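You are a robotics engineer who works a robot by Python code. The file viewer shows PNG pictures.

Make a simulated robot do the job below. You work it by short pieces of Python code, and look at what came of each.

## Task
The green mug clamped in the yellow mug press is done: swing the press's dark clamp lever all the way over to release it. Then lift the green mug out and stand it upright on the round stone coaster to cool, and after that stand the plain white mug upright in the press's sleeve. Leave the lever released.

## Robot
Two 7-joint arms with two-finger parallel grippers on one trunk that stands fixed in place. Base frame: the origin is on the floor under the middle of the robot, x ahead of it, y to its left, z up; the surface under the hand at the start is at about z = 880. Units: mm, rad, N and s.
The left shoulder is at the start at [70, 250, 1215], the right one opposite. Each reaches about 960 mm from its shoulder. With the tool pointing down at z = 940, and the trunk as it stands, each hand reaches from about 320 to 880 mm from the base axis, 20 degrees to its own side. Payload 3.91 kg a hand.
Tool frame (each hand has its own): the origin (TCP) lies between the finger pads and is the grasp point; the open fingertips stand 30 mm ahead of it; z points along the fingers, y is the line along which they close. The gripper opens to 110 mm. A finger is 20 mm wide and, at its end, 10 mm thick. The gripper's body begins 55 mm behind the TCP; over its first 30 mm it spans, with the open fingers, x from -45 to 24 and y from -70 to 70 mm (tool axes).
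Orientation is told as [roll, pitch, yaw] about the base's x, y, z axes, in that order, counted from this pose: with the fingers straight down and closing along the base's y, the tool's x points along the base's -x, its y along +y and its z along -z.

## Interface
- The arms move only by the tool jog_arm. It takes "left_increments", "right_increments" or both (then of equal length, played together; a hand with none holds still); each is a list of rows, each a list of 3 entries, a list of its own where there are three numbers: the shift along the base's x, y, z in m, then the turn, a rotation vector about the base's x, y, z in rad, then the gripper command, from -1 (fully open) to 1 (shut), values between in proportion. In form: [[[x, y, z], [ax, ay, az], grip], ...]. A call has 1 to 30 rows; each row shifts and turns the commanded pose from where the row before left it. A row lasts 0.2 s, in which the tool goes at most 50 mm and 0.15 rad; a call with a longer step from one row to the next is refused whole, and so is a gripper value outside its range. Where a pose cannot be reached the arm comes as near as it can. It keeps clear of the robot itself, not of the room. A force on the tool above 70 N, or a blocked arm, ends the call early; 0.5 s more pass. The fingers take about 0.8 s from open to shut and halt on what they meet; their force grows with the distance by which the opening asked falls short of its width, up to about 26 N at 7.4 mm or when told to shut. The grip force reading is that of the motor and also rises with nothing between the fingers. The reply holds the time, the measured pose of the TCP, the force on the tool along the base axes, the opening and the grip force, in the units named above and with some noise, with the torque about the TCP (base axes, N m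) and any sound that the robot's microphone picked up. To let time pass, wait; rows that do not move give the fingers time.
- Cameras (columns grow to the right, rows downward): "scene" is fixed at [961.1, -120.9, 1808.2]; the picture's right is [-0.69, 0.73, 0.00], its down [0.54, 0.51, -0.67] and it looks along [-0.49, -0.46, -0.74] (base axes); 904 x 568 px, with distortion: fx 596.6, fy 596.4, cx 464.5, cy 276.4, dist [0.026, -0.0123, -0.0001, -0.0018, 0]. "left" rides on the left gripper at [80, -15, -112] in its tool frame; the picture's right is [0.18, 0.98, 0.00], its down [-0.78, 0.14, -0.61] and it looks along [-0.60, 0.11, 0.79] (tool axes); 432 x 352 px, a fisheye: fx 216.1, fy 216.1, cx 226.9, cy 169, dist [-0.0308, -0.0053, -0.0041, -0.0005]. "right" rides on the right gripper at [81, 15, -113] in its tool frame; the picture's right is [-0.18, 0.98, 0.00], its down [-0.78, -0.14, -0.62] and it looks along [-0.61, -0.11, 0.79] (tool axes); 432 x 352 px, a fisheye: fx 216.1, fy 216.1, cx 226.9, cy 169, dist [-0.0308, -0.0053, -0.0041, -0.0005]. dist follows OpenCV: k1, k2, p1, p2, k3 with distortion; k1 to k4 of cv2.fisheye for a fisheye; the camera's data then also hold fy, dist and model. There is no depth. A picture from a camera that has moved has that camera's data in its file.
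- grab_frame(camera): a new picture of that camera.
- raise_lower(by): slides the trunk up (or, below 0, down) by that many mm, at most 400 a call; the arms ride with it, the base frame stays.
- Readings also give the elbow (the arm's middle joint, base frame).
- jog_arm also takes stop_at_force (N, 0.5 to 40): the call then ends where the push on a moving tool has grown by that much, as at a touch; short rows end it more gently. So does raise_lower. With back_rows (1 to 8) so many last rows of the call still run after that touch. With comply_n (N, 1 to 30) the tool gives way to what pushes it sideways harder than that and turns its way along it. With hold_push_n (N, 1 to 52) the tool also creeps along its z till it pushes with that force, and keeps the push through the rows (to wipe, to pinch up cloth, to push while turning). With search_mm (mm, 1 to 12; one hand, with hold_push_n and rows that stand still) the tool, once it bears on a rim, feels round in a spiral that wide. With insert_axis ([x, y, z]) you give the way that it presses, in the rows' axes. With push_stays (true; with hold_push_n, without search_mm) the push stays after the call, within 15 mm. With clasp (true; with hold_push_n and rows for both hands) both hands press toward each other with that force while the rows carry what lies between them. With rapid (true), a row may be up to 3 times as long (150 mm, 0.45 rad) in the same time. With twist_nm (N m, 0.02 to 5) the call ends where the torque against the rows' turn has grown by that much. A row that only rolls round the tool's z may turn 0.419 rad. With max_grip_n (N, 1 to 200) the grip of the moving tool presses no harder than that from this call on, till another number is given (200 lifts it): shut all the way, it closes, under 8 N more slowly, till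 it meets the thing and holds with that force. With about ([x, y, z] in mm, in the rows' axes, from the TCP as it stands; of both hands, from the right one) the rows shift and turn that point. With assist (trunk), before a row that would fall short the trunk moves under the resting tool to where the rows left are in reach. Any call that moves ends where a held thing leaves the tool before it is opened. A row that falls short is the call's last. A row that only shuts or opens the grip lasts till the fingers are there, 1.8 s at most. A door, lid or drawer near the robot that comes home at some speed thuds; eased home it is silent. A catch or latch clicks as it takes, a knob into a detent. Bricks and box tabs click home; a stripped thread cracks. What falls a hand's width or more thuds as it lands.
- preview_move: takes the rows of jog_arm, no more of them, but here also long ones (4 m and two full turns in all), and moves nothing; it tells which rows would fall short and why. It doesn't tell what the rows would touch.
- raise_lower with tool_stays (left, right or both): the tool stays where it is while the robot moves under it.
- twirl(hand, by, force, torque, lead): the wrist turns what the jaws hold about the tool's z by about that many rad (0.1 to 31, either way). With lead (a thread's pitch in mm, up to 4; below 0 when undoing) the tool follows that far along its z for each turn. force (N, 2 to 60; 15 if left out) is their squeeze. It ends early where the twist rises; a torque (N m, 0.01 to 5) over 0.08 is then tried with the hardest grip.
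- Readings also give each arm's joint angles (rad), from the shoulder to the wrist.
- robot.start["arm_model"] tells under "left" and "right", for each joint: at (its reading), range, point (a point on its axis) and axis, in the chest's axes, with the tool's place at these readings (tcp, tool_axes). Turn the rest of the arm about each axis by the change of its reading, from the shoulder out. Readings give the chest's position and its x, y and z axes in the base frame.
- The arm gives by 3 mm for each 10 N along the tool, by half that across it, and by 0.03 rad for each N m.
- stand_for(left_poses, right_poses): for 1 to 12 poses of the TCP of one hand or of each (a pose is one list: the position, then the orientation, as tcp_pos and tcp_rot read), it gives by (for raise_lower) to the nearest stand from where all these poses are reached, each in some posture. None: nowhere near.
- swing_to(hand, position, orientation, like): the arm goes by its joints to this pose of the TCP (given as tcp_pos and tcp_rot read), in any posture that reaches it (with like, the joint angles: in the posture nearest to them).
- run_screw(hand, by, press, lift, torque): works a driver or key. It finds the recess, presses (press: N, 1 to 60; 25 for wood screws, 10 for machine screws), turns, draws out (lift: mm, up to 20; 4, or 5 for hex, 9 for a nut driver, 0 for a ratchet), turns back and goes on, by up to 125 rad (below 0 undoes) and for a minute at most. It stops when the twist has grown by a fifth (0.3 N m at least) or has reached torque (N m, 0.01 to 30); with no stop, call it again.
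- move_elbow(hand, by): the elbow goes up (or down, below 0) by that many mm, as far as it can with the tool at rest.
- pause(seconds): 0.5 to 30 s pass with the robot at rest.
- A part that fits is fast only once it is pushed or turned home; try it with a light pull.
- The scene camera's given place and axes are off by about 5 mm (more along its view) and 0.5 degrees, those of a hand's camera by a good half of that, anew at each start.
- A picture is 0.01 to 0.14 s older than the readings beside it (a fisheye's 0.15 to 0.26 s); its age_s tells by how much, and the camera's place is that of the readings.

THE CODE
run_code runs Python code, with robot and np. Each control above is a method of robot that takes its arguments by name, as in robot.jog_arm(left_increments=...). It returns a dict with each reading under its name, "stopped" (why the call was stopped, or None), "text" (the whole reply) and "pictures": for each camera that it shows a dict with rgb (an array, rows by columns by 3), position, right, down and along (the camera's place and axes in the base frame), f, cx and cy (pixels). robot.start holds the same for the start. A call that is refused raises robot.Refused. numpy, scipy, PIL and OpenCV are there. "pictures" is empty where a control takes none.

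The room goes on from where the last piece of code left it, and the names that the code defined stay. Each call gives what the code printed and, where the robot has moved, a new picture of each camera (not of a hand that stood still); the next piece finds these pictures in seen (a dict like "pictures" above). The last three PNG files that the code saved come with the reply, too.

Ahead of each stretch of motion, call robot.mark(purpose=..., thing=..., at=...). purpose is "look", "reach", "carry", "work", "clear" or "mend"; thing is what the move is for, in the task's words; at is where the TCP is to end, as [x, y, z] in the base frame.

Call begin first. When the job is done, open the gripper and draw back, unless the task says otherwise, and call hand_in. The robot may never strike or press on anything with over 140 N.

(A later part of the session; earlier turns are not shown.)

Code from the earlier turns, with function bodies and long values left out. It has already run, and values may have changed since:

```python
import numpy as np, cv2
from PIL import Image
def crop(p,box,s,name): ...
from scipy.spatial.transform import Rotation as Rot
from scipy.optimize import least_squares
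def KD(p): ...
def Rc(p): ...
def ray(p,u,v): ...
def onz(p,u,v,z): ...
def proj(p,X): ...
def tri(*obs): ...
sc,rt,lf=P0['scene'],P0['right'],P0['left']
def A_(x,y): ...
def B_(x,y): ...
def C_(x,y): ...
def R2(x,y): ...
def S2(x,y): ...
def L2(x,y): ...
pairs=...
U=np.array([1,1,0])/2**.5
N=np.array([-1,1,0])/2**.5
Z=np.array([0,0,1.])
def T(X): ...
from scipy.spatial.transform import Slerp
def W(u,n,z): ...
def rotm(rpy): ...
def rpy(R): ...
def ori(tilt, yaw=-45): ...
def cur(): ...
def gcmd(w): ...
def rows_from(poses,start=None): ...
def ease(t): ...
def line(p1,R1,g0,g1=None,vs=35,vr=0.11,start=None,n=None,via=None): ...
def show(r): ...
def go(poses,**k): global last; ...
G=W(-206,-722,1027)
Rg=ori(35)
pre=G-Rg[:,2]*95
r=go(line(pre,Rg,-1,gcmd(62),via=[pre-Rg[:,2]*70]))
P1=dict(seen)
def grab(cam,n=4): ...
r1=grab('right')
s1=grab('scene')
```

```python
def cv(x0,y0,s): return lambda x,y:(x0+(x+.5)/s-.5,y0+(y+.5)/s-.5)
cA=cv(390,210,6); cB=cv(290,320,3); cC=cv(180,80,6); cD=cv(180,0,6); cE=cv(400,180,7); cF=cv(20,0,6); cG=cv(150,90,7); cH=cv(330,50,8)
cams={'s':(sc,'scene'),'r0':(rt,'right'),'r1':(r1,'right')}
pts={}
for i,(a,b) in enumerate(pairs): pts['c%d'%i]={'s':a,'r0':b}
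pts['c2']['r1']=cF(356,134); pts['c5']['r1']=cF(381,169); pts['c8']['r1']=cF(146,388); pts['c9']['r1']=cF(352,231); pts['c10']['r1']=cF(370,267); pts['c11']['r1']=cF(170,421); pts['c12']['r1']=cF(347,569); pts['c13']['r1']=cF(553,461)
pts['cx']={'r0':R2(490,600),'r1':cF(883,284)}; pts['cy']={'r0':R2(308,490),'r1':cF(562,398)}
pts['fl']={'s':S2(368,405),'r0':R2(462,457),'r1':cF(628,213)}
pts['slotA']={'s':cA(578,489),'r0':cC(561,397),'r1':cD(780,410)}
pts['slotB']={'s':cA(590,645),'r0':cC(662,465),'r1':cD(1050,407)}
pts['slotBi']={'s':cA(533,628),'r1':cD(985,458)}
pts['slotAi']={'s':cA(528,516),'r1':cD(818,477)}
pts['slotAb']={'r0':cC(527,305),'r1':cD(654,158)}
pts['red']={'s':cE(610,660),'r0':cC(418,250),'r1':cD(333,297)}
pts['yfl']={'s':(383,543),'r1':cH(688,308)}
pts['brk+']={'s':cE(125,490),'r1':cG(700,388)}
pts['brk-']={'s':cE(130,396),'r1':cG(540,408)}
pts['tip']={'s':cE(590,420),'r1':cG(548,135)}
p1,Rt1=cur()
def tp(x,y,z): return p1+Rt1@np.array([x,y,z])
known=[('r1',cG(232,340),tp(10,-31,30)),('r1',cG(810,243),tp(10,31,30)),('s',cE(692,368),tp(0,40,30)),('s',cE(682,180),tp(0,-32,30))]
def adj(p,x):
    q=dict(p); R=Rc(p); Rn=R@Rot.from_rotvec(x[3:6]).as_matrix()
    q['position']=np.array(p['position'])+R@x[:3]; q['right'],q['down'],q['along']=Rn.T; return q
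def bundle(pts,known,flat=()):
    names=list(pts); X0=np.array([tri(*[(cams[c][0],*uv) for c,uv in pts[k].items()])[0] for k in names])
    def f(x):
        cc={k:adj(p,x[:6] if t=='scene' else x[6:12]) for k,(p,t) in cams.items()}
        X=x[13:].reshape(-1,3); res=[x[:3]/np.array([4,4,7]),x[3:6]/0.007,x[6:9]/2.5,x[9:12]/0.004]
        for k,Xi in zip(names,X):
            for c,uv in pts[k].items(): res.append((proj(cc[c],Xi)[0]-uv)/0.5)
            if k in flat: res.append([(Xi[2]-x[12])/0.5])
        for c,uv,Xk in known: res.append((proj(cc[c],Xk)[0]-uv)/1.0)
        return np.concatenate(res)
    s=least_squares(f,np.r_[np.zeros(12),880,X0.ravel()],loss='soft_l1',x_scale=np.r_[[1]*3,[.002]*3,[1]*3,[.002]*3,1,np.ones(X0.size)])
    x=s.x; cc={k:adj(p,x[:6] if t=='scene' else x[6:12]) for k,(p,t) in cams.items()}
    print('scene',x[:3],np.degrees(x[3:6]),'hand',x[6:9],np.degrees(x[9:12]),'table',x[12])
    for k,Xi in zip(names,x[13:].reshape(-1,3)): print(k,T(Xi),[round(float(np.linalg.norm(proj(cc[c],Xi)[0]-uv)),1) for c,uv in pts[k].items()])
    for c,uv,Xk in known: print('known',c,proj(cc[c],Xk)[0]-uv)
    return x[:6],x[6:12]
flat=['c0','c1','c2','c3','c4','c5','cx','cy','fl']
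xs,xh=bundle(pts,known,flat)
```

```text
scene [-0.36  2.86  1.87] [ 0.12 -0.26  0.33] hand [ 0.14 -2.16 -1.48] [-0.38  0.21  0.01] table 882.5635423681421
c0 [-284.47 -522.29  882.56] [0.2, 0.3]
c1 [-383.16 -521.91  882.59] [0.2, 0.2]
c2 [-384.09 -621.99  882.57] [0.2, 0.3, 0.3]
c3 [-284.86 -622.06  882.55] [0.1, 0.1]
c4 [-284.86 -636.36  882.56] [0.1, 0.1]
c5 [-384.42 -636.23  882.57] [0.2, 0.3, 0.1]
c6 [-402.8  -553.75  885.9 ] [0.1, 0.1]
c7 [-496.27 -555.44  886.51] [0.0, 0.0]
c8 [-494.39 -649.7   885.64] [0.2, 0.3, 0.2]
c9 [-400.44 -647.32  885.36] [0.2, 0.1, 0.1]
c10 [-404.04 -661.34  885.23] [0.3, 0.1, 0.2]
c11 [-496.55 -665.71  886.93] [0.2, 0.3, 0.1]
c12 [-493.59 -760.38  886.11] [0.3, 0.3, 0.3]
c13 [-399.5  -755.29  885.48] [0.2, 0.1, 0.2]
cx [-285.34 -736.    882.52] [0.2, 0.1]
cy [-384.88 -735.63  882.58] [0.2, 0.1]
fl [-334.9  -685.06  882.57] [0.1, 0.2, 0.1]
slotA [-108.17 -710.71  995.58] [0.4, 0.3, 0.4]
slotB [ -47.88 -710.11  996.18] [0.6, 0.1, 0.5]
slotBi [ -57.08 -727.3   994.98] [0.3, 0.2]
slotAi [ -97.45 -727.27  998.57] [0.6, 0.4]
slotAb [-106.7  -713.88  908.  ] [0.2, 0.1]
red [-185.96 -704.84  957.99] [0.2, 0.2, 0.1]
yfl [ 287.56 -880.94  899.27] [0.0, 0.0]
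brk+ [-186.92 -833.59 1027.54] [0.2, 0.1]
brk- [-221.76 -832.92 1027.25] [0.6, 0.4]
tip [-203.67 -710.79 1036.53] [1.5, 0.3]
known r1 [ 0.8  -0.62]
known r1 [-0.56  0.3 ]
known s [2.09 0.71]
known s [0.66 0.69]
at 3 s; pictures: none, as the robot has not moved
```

```python
def CS(p): return adj(p,xs)
def CH(p): return adj(p,xh)
S_,R0_,R1_=CS(s1),CH(rt),CH(r1)
def onp(p,uv,ax,val):
    o,d=ray(p,*uv); return o+d*(val-o@ax)/(d@ax)
for u in (-187,-184): print('screw',T(onp(S_,cE(178,530),U,u)))
for uv in [(125,490),(232,488),(236,548),(128,550)]: print('bracket',T(onp(S_,cE(*uv),U,-186.5)))
for uv in [(450,135),(645,125),(545,72),(555,195)]: print('tipface',T(onp(R1_,cG(*uv),N,-714)))
for uv in [(240,519),(590,462),(598,430)]: print('lever near edge',T(onp(S_,cE(*uv),U,-192)))
for uv in [(232,414),(580,366)]: print('lever far edge',T(onp(S_,cE(*uv),U,-216)))
def fitc(obs,x0,fixz=None):
    def f(x):
        z=x[2] if fixz is None else fixz
        a=np.linspace(0,2*np.pi,1440); C=np.c_[x[0]+x[3]*np.cos(a),x[1]+x[3]*np.sin(a),np.full_like(a,z)]; res=[]
        for p,uvs in obs:
            q=proj(p,C); c=q.mean(0)
            for uv in uvs:
                d=np.linalg.norm(q-uv,axis=1); i=d.argmin(); t=q[(i+1)%1439]-q[i-1 if i else -2]; t/=np.linalg.norm(t)
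                res.append((uv-q[i])@np.array([-t[1],t[0]]))
        return np.array(res)
    s=least_squares(f,x0,diff_step=1e-4); x=s.x.copy()
    if fixz is not None: x[2]=fixz
    print('circle unz',T(x[:3]),'r',round(x[3],1),'rms',np.sqrt(np.mean(s.fun**2)).round(2)); return x
print('green rim');gr=fitc([(S_,[cA(*a) for a in [(248,553),(382,450),(517,553),(382,658),(288,480),(478,480),(478,627),(288,627)]]),(R1_,[cD(*a) for a in [(710,645),(820,703),(1024,565),(930,512),(800,545),(950,660)]]),(R0_,[cC(*a) for a in [(440,540),(530,464),(618,530),(525,605)]])],[486,-600,1005,41])
print('sleeve top');fitc([(S_,[cA(*a) for a in [(143,580),(370,755),(200,700),(540,705),(200,465)]]),(R1_,[cD(*a) for a in [(1108,500),(760,728),(1050,610)]]),(R0_,[cC(*a) for a in [(362,530),(500,630),(640,560)]])],[486,-600,995,68])
print('white rim');wr=fitc([(S_,[cB(*a) for a in [(797,162),(868,105),(944,172),(874,230),(818,120),(922,125),(922,213),(820,210)]]),(R0_,[cC(*a) for a in [(927,365),(1010,277),(1067,325),(980,417)]])],[440,-358,975,41])
print('coaster');co=fitc([(S_,[cB(*a) for a in [(77,420),(190,315),(281,400),(165,503),(110,345),(250,470),(258,340),(100,482)]]),(R1_,[cH(*a) for a in [(447,330),(360,275),(260,458),(380,420)]])],[771,-556,890,50])
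```

```text
screw [-187.   -820.59 1012.43]
screw [-184.   -820.38 1015.47]
bracket [-186.5  -833.61 1028.44]
bracket [-186.5  -805.5  1028.12]
bracket [-186.5  -805.49 1005.5 ]
bracket [-186.5  -834.29 1005.85]
tipface [-217.95 -714.   1031.91]
tipface [-190.38 -714.   1035.62]
tipface [-203.32 -714.   1023.77]
tipface [-204.2  -714.   1044.75]
lever near edge [-192.   -804.2  1010.91]
lever near edge [-192.   -710.87 1028.76]
lever near edge [-192.   -708.96 1040.46]
lever far edge [-216.   -805.71 1026.75]
lever far edge [-216.   -712.46 1041.03]
green rim
circle unz [ -77.58 -769.95 1006.47] r 39.1 rms 0.32
sleeve top
circle unz [ -81.19 -771.41  994.88] r 69.2 rms 0.45
white rim
circle unz [  60.55 -566.73  975.84] r 39.8 rms 0.5
coaster
circle unz [ 143.2  -946.22  887.39] r 55.2 rms 0.38
at 3 s; pictures: none, as the robot has not moved
```

```python
PV=W(-204,-820,1015); RL=97; OFF=14
def lev(th): return PV+RL*(N*np.cos(np.radians(th))+Z*np.sin(np.radians(th)))
G=lev(10); tgt=G-Rg[:,2]*OFF
robot.mark(purpose="reach",thing="the press's dark clamp lever",at=list(map(float,tgt)))
ps=line(tgt,Rg,gcmd(62),gcmd(46),vs=20)
ps+=[(tgt,Rg,1.0)]
r=go(ps)
```

```text
stop None | unz [-202.73 -715.95 1041.9 ] rpy [  0.06 -35.01 -44.86] F(unz) [ 4.1  -0.71  1.8 ] M [-0.09 -0.06  0.19] w 29.8 gf 25.9 q [1.923, 0.017, 1.834, 2.203, 2.108, 1.114, 1.487] elbow [ 121.69 -511.31 1345.  ]
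   clock: 5.1
   right joints allow a turn about the tool's z of: [2.793, -5.411]
at 5 s; pictures: scene, right
```

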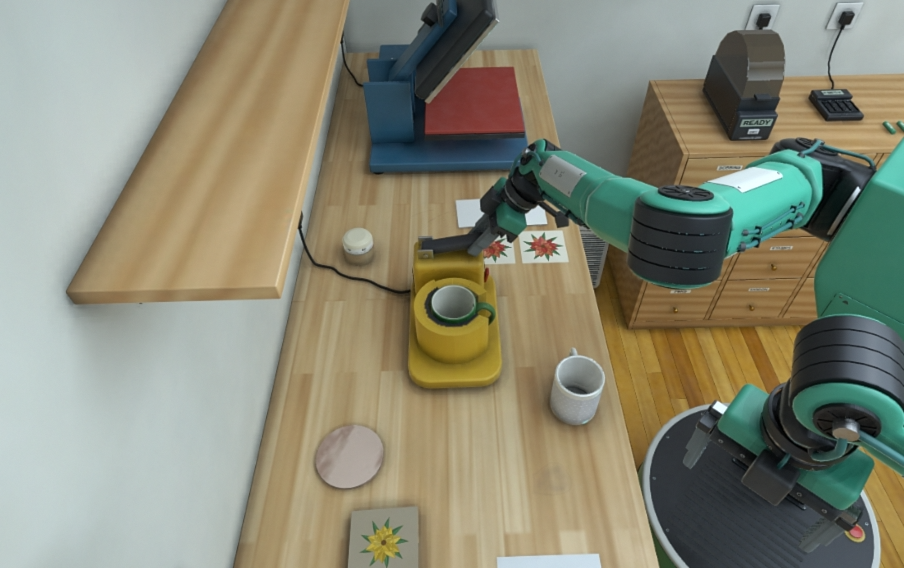

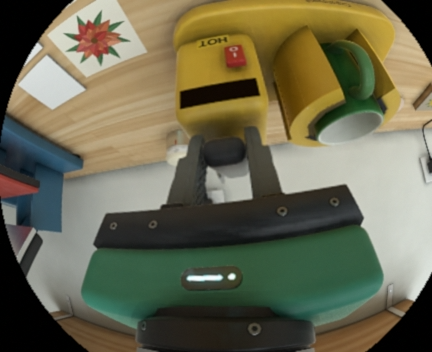

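```python
PV=W(-202.5,-820,1015)
def tilt(th): return -10+45*np.exp(-(th-10)/48)
def arc(a,b,step=6):
    n=int(np.ceil(abs(b-a)/step)); out=[]
    for th in np.linspace(a,b,n+1)[1:]:
        R=ori(tilt(th)); out.append((lev(th)-R[:,2]*OFF,R,1.0))
    return out
def thnow():
    p,R=cur(); d=p+R[:,2]*OFF-PV; return np.degrees(np.arctan2(d[2],d@N))%360,np.hypot(d[2],d@N)
robot.mark(purpose="work",thing="the press's dark clamp lever",at=list(map(float,arc(10,76)[-1][0])))
r=go(arc(10,76),stop_at_force=25); print(thnow())
```

```text
stop None | unz [-202.02 -792.74 1121.4 ] rpy [ -0.11  -0.17 -44.98] F(unz) [-0.64  9.69 -3.  ] M [ 0.53 -0.23  0.05] w 29.9 gf 26.0 q [1.951, 0.164, 1.66, 1.559, 1.196, 1.428, 2.246] elbow [  70.64 -544.97 1358.6 ]
   clock: 10.4
   right joints allow a turn about the tool's z of: [0.698, -6.283]
(np.float64(73.58530627034469), np.float64(96.32619896968457))
at 10 s; pictures: scene, right
```

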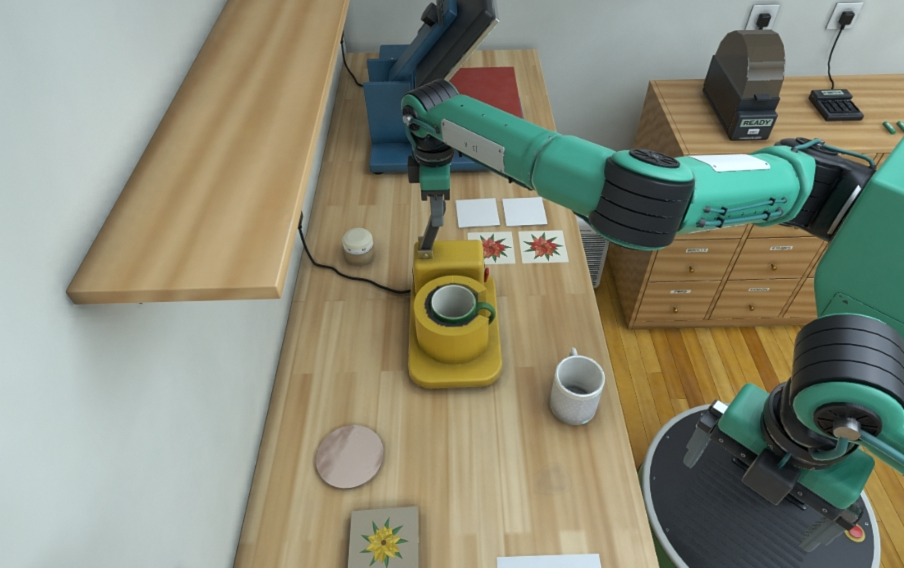

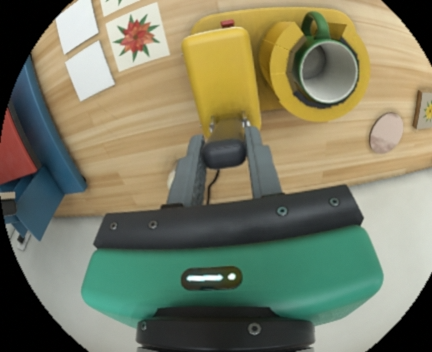

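```python
r=robot.grab_frame(camera='right'); print(r['text'])
r2=grab('right'); s2=grab('scene')
crop(s2,(390,170,530,350),6,'a.png'); crop(r2,(170,0,410,180),5,'b.png')
```

```text
taken
at 10 s; pictures: a.png, b.png
```

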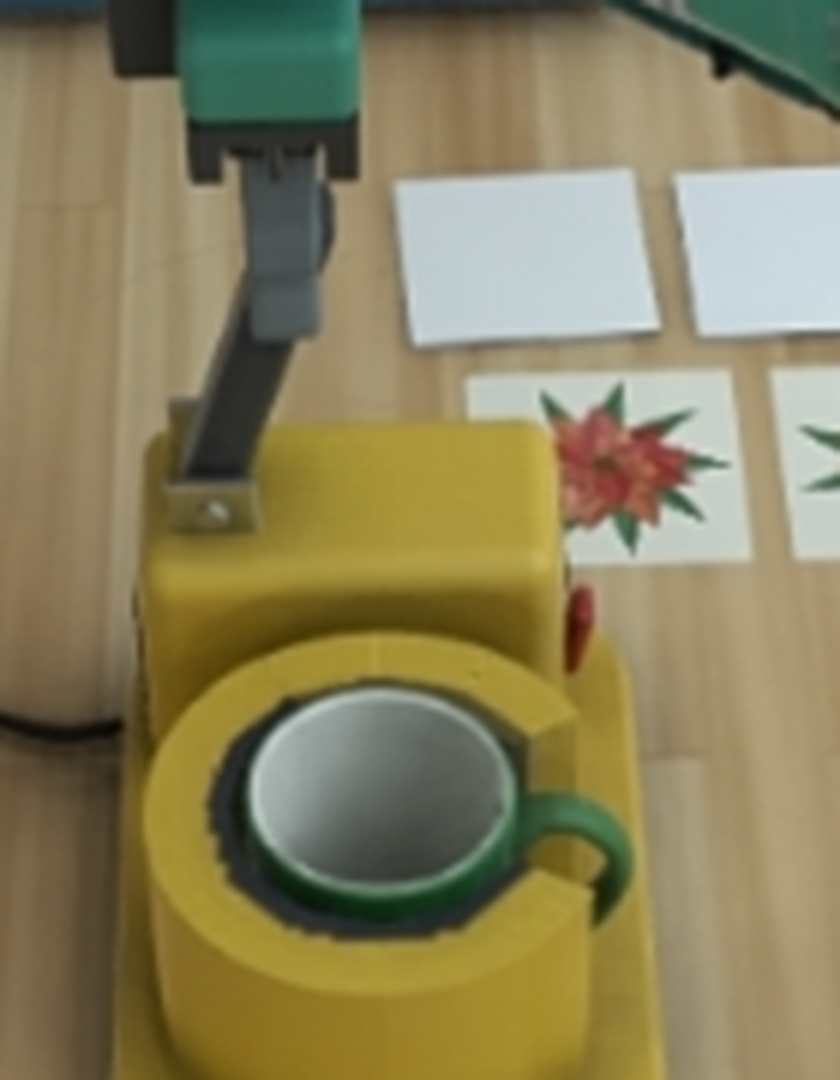

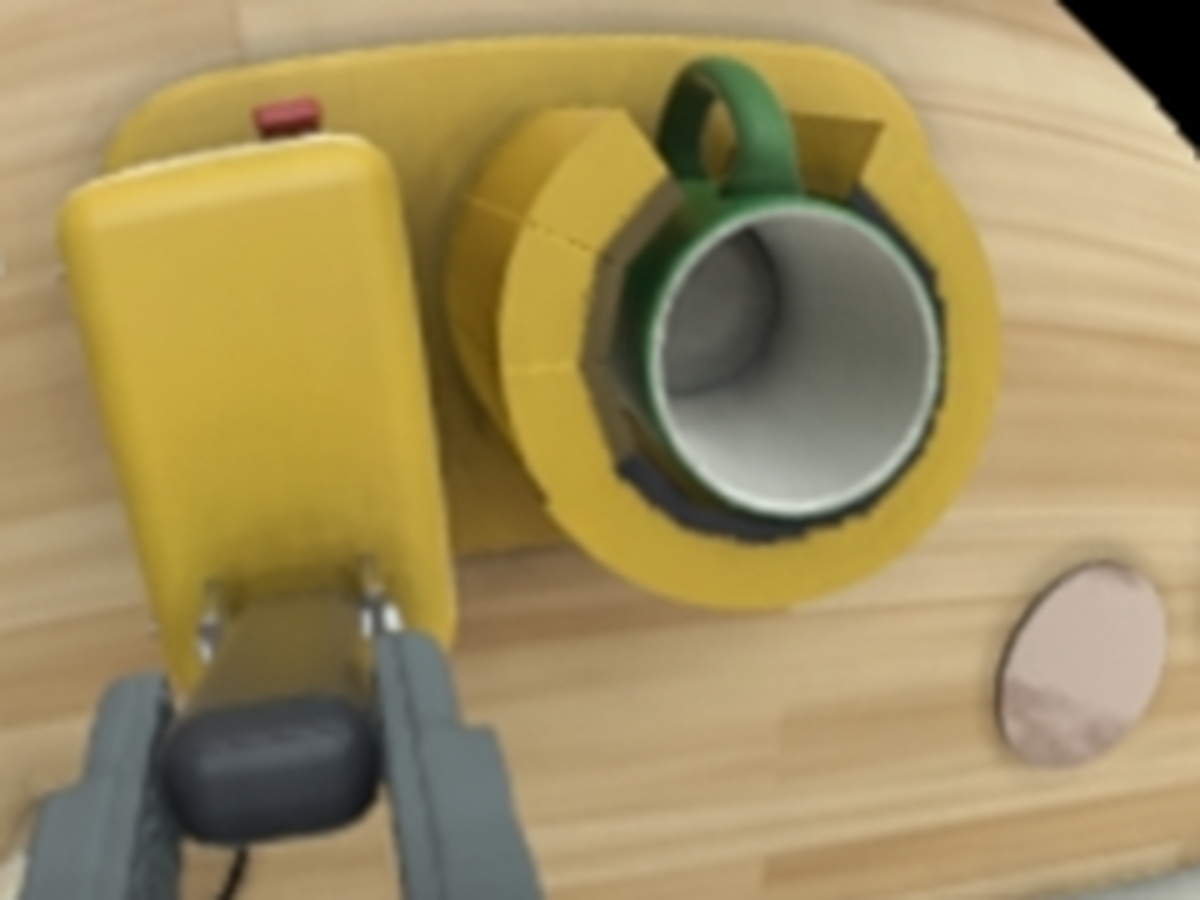

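```python
c76=arc(10,76)[-1]; t76=tilt(76)
def tilt(th): return t76-(t76+2)*(1-np.exp(-(th-76)/25))
p,R=cur(); st=((p+c76[0])/2, Slerp([0,1],Rot.from_matrix([R,c76[1]]))(0.5).as_matrix())
ps=arc(76,178); rows=rows_from(ps,start=st)
t=robot.preview_move(right_increments=rows)['text']; print(t)
if 'fall short' not in t:
    robot.mark(purpose="work",thing="the press's dark clamp lever",at=list(map(float,ps[-1][0])))
    last=robot.jog_arm(right_increments=rows,stop_at_force=10); show(last); print(thnow())
```

```text
every row is in reach
stop stopped in row 6 (right hand): the force on the tool changed by as much as was asked; the commanded pose now lies on the row's line, as far along as the tool got | unz [-202.44 -843.51 1124.8 ] rpy [  0.     0.69 -44.81] F(unz) [2.05 6.58 4.  ] M [-0.31 -0.06  0.08] w 29.9 gf 26.3 q [1.934, 0.26, 1.67, 1.339, 1.18, 1.478, 2.363] elbow [  39.81 -566.46 1349.7 ]
   clock: 13.5
   right joints allow a turn about the tool's z of: [0.524, -6.109]
   stopped in row 6 (right hand): the force on the tool changed by as much as was asked; the commanded pose now lies on the row's line, as far along as the tool got
(np.float64(103.69204892149463), np.float64(98.60311350945854))
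at 13 s; pictures: scene, right
```

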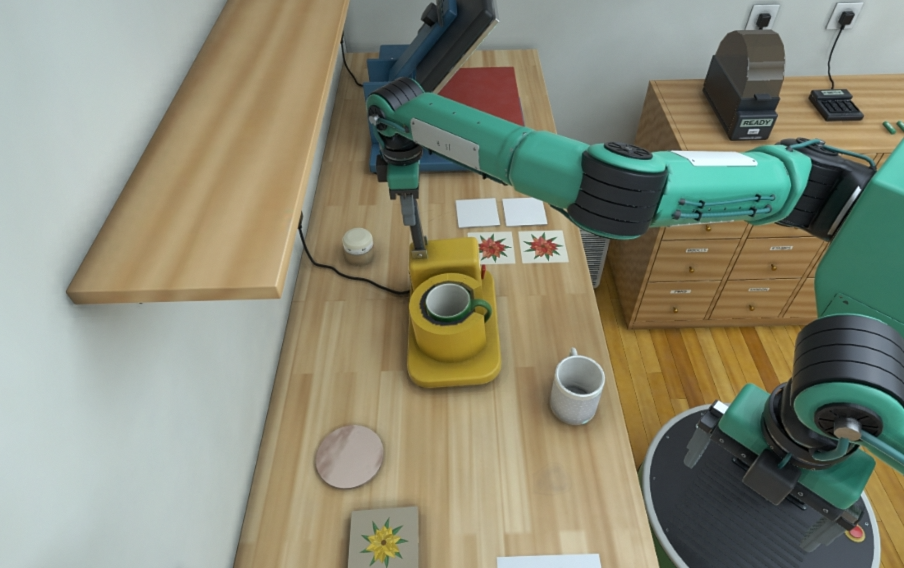

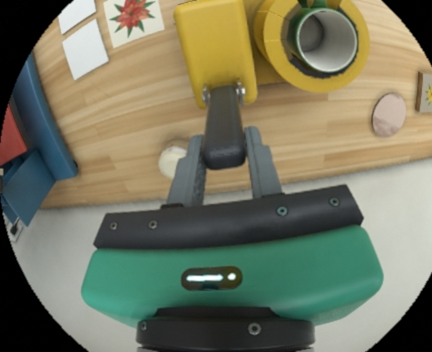

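```python
r3=grab('right'); s3=grab('scene')
box=(385,170,525,400)
a=Image.fromarray(s2['rgb'].astype(np.uint8)).crop(box).resize((700,1150),Image.LANCZOS); b=Image.fromarray(s3['rgb'].astype(np.uint8)).crop(box).resize((700,1150),Image.LANCZOS)
im=Image.new('RGB',(1400,1150)); im.paste(a,(0,0)); im.paste(b,(700,0)); im.save('a.png')
crop(r3,(170,0,410,180),5,'b.png')
```

```text
at 13 s; pictures: a.png, b.png
```

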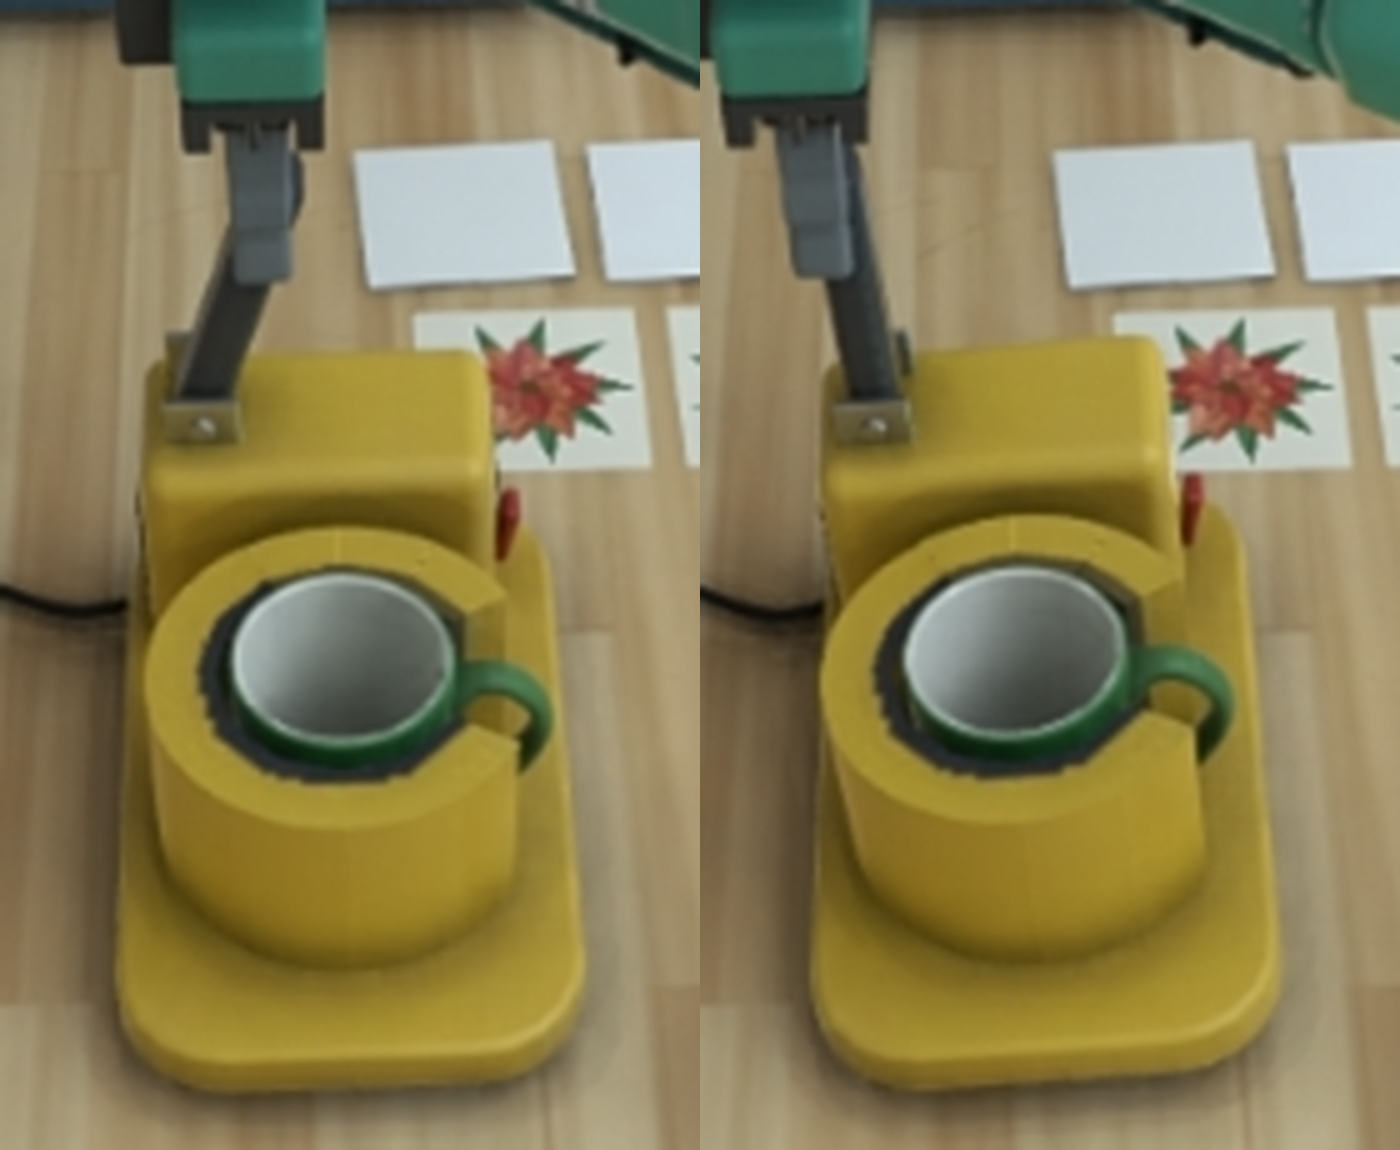

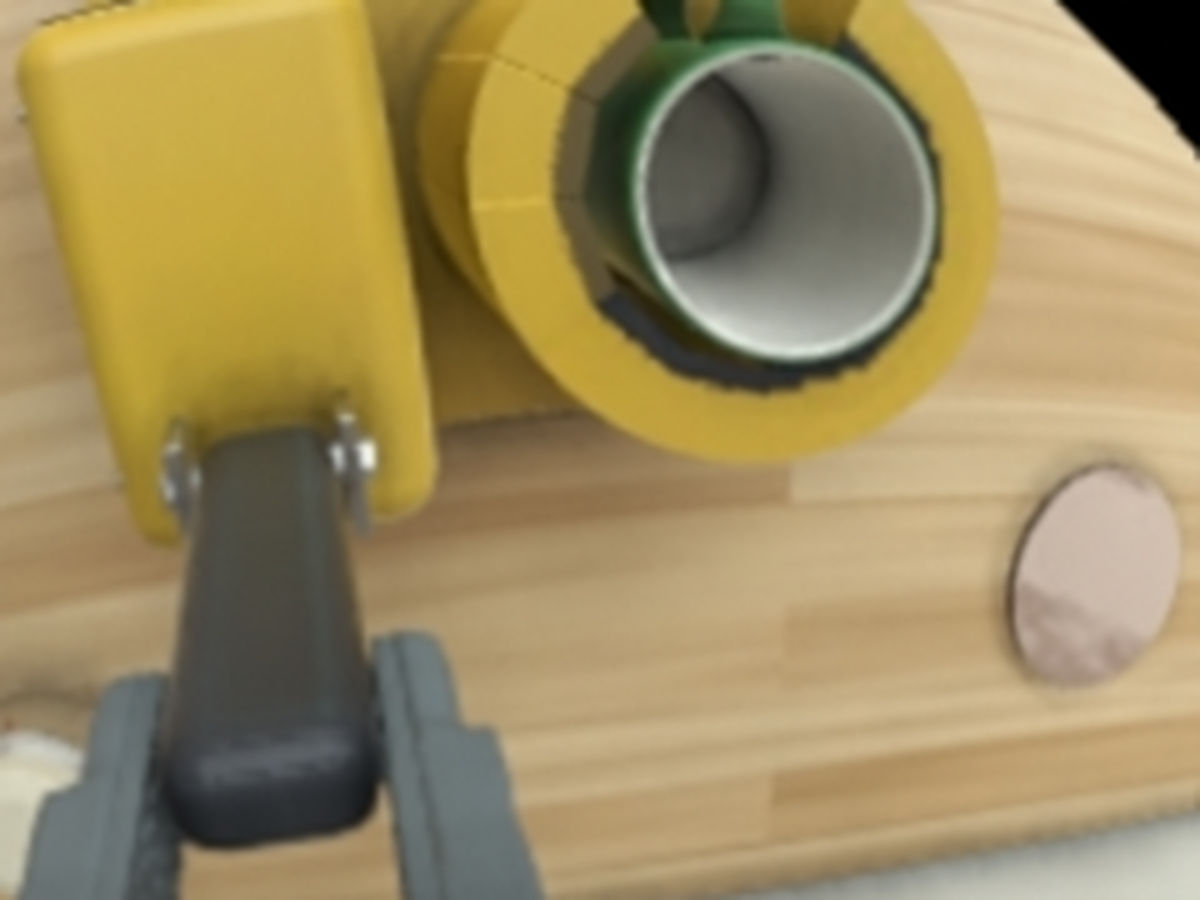

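```python
cI=cv(385,170,5)
a=onp(S_,cI(203,425),U,-184); b=onp(S_,cI(875-700,425),U,-184); print('screw',T(a),T(b))
a=onp(S_,cI(510,522),U,-186); b=onp(S_,cI(1193-700,508),U,-186); print('red',T(a),T(b))
a=onp(S_,cI(521,742),U,-48); b=onp(S_,cI(1197-700,728),U,-48); print('slotB',T(a),T(b))
a=onp(S_,cI(504,598),U,-108); b=onp(S_,cI(1179-700,580),U,-108); print('slotA',T(a),T(b))
for uv in [(828-700,280),(850-700,400)]: print('lever rear edge',T(onp(S_,cI(*uv),U,-190)))
for uv in [(118,950),(130,600),(583,950),(552,600)]: print('base side',T(onp(S_,cI(*uv),Z,903)))
cJ=cv(170,0,5)
print('green rim at 74deg');fitc([(S_,[cI(*a) for a in [(232,657),(345,571),(456,657),(345,741)]]),(CH(r2),[cJ(*a) for a in [(648,360),(790,203),(941,350),(800,518),(690,245),(897,250),(895,470),(690,470)]])],[486,-600,1005,41])
```

```text
screw [-184.   -819.91 1017.26] [-184.   -830.25 1017.66]
red [-186.   -704.69  957.4 ] [-186.   -711.4   965.61]
slotB [ -48.   -709.35  994.64] [ -48.   -717.8  1002.75]
slotA [-108.   -712.1  1001.99] [-108.   -721.18 1012.08]
lever rear edge [-190.   -842.76 1085.32]
lever rear edge [-190.   -839.13 1025.08]
base side [ -29.91 -855.    903.  ]
base side [-199.23 -855.8   903.  ]
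base side [ -23.71 -686.11  903.  ]
base side [-192.88 -686.31  903.  ]
green rim at 74deg
circle unz [ -79.1  -771.2  1007.98] r 38.7 rms 0.45
at 13 s; pictures: none, as the robot has not moved
```

```python
p,R=cur(); tgt=p+N*16+Z*1.0
robot.mark(purpose="mend",thing="the yellow mug press, rocked back at the lever's stop",at=list(map(float,tgt)))
r=go(line(tgt,R,1.0,n=5))
s4=grab('scene'); r4=grab('right')
a=Image.fromarray(s2['rgb'].astype(np.uint8)).crop(box).resize((700,1150),Image.LANCZOS); b=Image.fromarray(s4['rgb'].astype(np.uint8)).crop(box).resize((700,1150),Image.LANCZOS)
im=Image.new('RGB',(1400,1150)); im.paste(a,(0,0)); im.paste(b,(700,0)); im.save('a.png')
crop(r4,(170,0,410,180),5,'b.png')
```

```text
stop None | unz [-203.08 -827.88 1126.7 ] rpy [  0.    -0.4  -45.15] F(unz) [0.42 7.07 3.1 ] M [-0.36 -0.26  0.21] w 29.8 gf 26.2 q [1.943, 0.223, 1.665, 1.419, 1.19, 1.452, 2.325] elbow [  51.69 -553.74 1354.  ]
   clock: 14.7
   right joints allow a turn about the tool's z of: [0.698, -6.283]
at 15 s; pictures: scene, right, a.png, b.png
```

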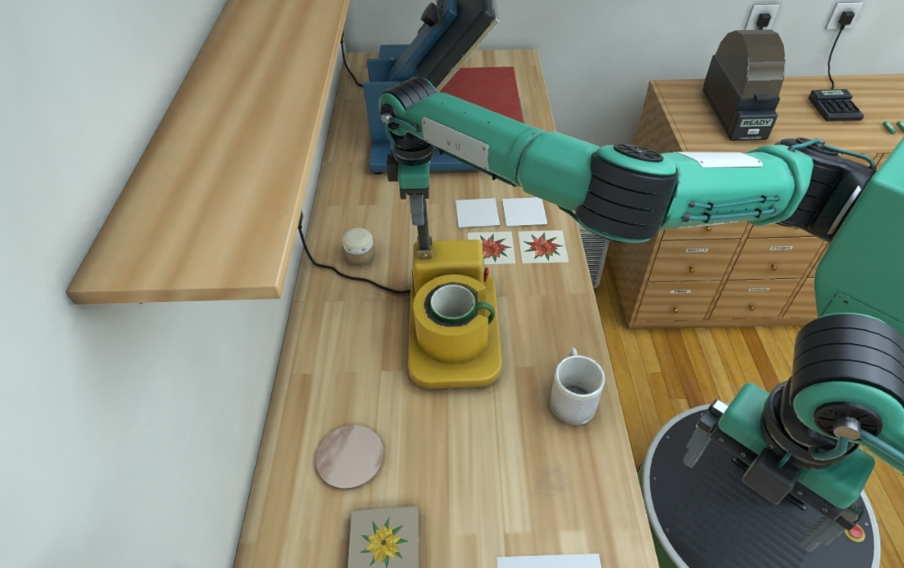

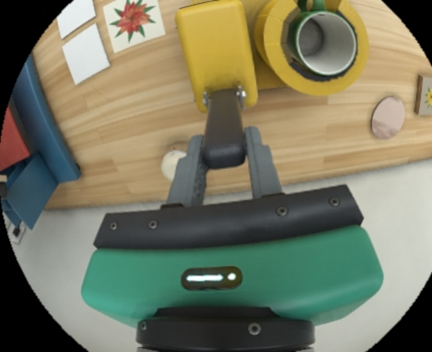

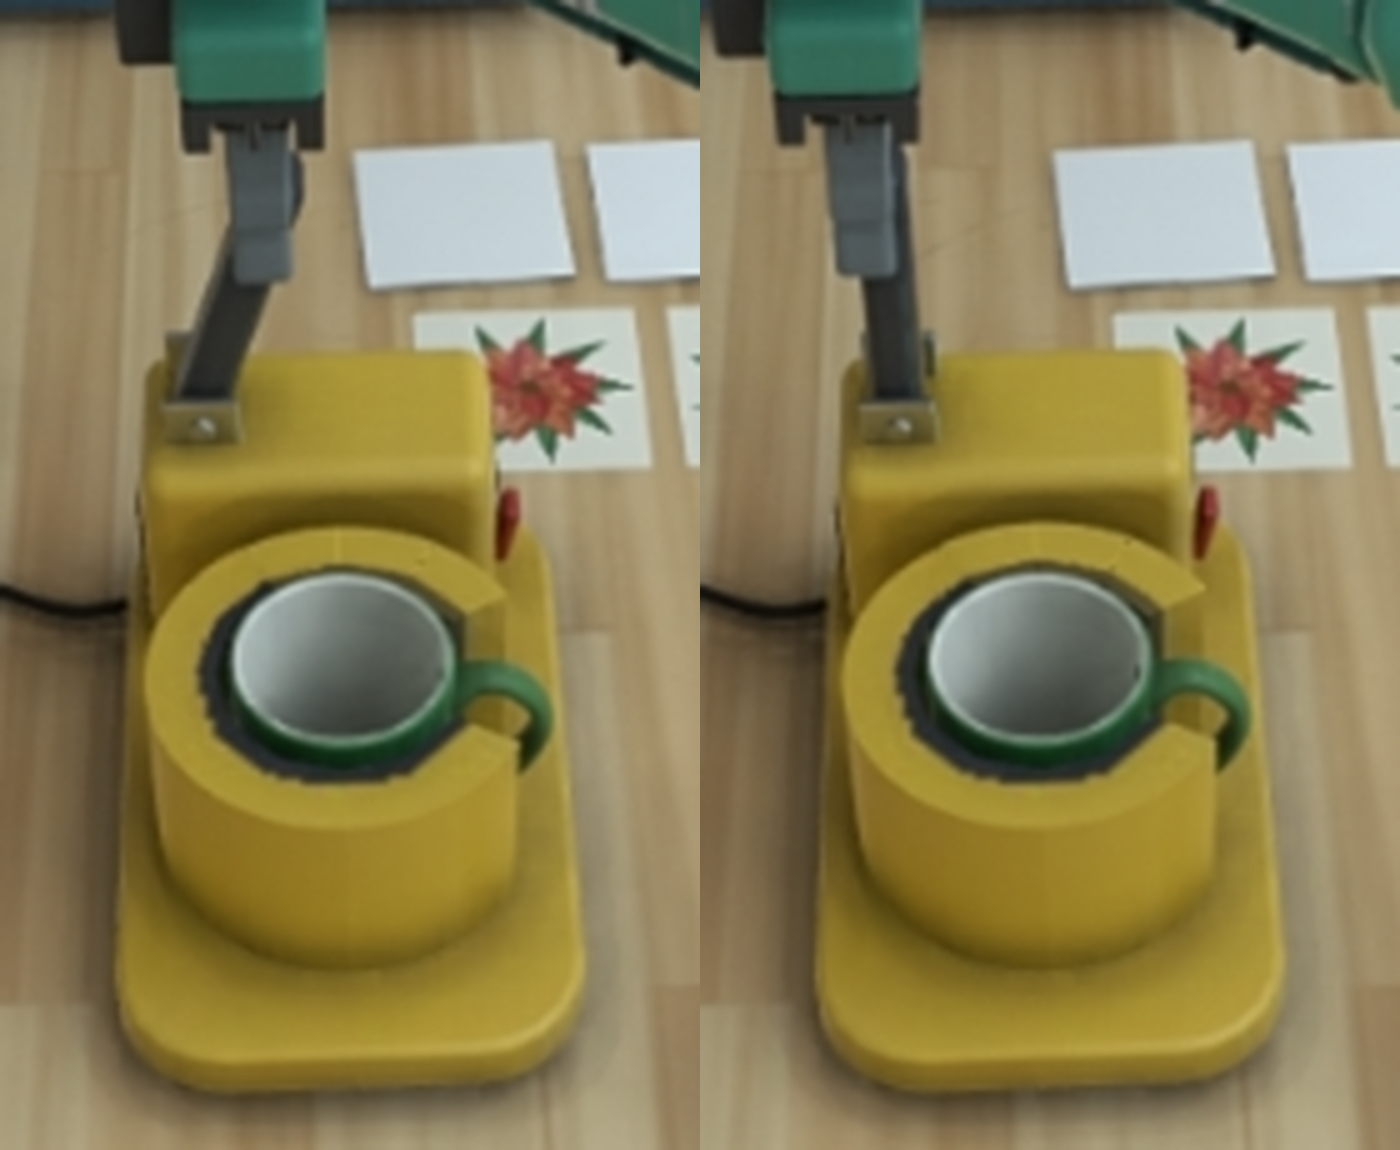

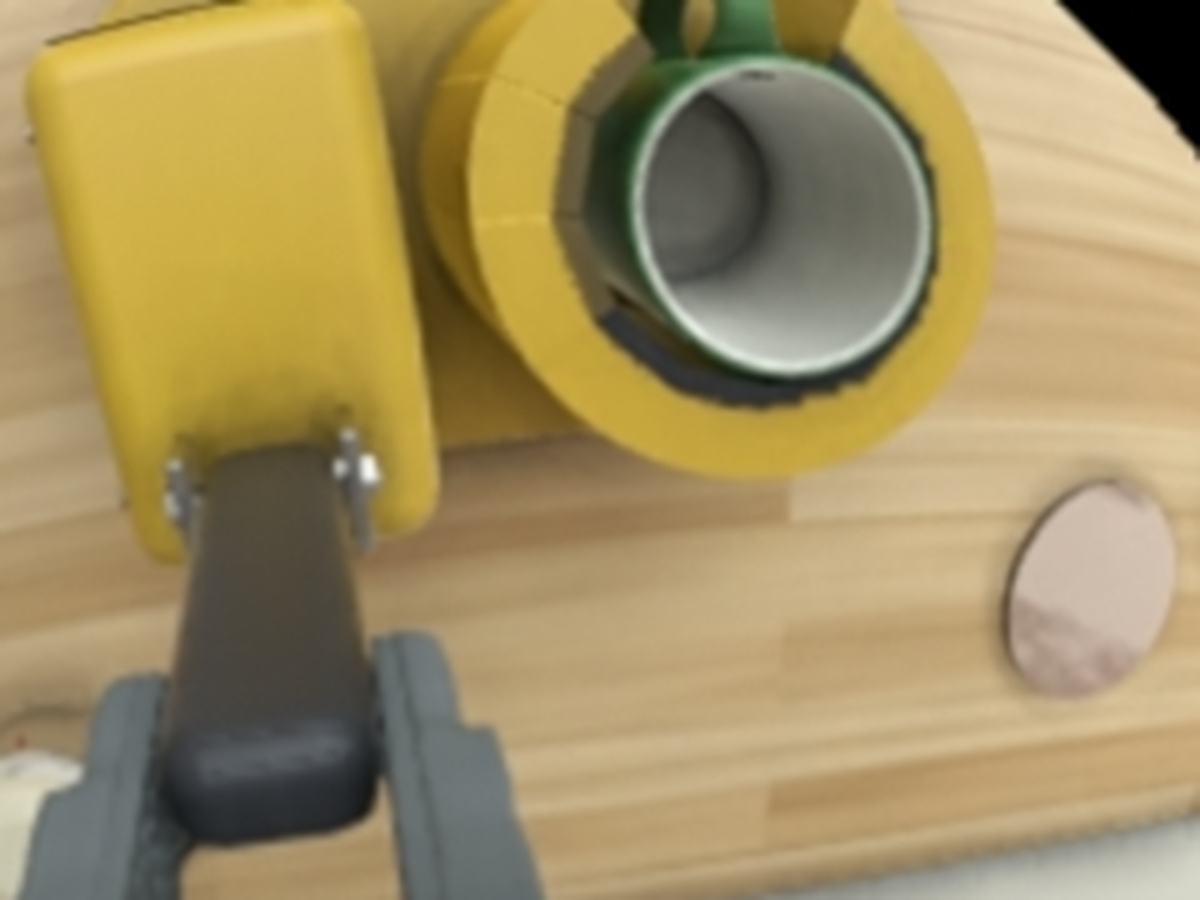

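```python
def tcp_for(c,ztip,R,xo=3):
    # tip-edge point (tool x=xo) sits on the mug's axis at height ztip
    return np.array([c[0],c[1],ztip])-R@np.array([xo,0,30])
gc=W(-79,-771,0); cc_=co[:3]; wc=wr[:3]
for t in (8,11,14):
  for yw in (-45,-25):
    Ra=ori(t); Rb=ori(t,yw); Rw=ori(t,45)
    ps=[(W(-203,-760,1135),ori(t/2),0),(tcp_for(gc,1050,Ra),Ra,0),(tcp_for(gc,998,Ra),Ra,0),(tcp_for(gc,1105,Ra),Ra,0),(tcp_for(cc_,1030,Rb),Rb,0),(tcp_for(cc_,972,Rb),Rb,0),(tcp_for(cc_,1030,Rb),Rb,0)]
    print(t,yw,robot.preview_move(right_increments=rows_from(ps))['text'])
```

```text
8 -45 right hand would fall short: row 5, 6, 7 (row 5: joint 7 at its end (1 is at the shoulder); short by 43.0 mm and 0.0 rad; another posture of the arm reaches the last pose; with assist the robot looks for a place from which the rows are in reach)
8 -25 every row is in reach
11 -45 right hand would fall short: row 5, 6, 7 (row 5: joint 7 at its end (1 is at the shoulder); short by 34.0 mm and 0.0 rad; another posture of the arm reaches the last pose; with assist the robot looks for a place from which the rows are in reach)
11 -25 every row is in reach
14 -45 right hand would fall short: row 5, 6, 7 (row 5: joint 7 at its end (1 is at the shoulder); short by 23.0 mm and 0.0 rad; another posture of the arm reaches the last pose; with assist the robot looks for a place from which the rows are in reach)
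14 -25 every row is in reach
at 15 s; pictures: scene
```

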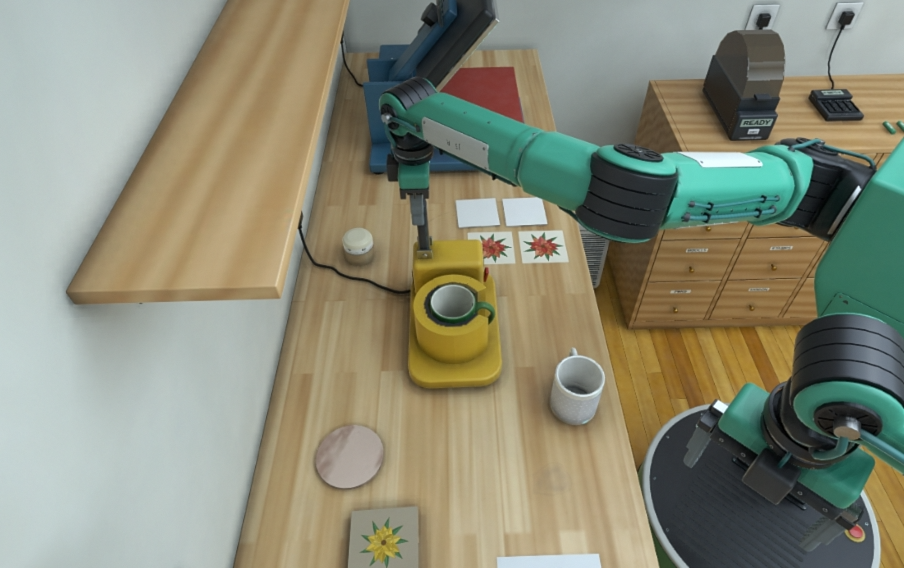

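```python
p,R=cur(); Ra=ori(10)
robot.mark(purpose="clear",thing="the press's dark clamp lever",at=list(map(float,p)))
go([(p,R,gcmd(54))])
robot.mark(purpose="reach",thing="the green mug",at=list(map(float,tcp_for(gc,998,Ra))))
pre=tcp_for(gc,1032,Ra)
ps=line(pre,Ra,gcmd(54),gcmd(100),vs=24,via=[W(-203,-765,1130),W(-200,-725,1130),W(-79,-750,1125)])
for q in ps: print(T(q[0]),round(55*(1-q[2])))
r=go(ps)
r5=grab('right'); s5=grab('scene')
crop(r5,(130,40,330,210),6,'a.png'); crop(s5,(385,170,525,400),5,'b.png')
```

```text
stop None | unz [-203.22 -828.02 1126.6 ] rpy [  0.    -0.69 -45.09] F(unz) [-0.21 -0.35  0.6 ] M [-0.01  0.01 -0.02] w 54.1 gf 0.1 q [1.944, 0.22, 1.663, 1.428, 1.194, 1.45, 2.318] elbow [  52.75 -558.76 1355.  ]
   clock: 16.1
   right joints allow a turn about the tool's z of: [0.698, -6.283]
[-202.99 -812.6  1127.38] 57
[-200.87 -791.17 1128.21] 62
[-191.11 -767.4  1128.21] 68
[-167.96 -751.77 1125.21] 74
[-139.71 -748.09 1118.38] 80
[-113.43 -751.09 1107.79] 86
[ -92.93 -757.28 1093.34] 92
[ -81.59 -763.99 1076.45] 97
[ -79.   -768.74 1062.07] 100
stop None | unz [ -76.79 -768.77 1061.2 ] rpy [ -0.57  -9.05 -45.21] F(unz) [0.35 0.07 0.1 ] M [-0.03 -0.03 -0.02] w 99.7 gf 0.1 q [1.868, -0.145, 1.77, 1.794, 1.429, 1.246, 2.307] elbow [ 170.41 -468.53 1325.9 ]
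   clock: 18.4
   right joints allow a turn about the tool's z of: [0.698, -6.283]
at 18 s; pictures: scene, right, a.png, b.png
```

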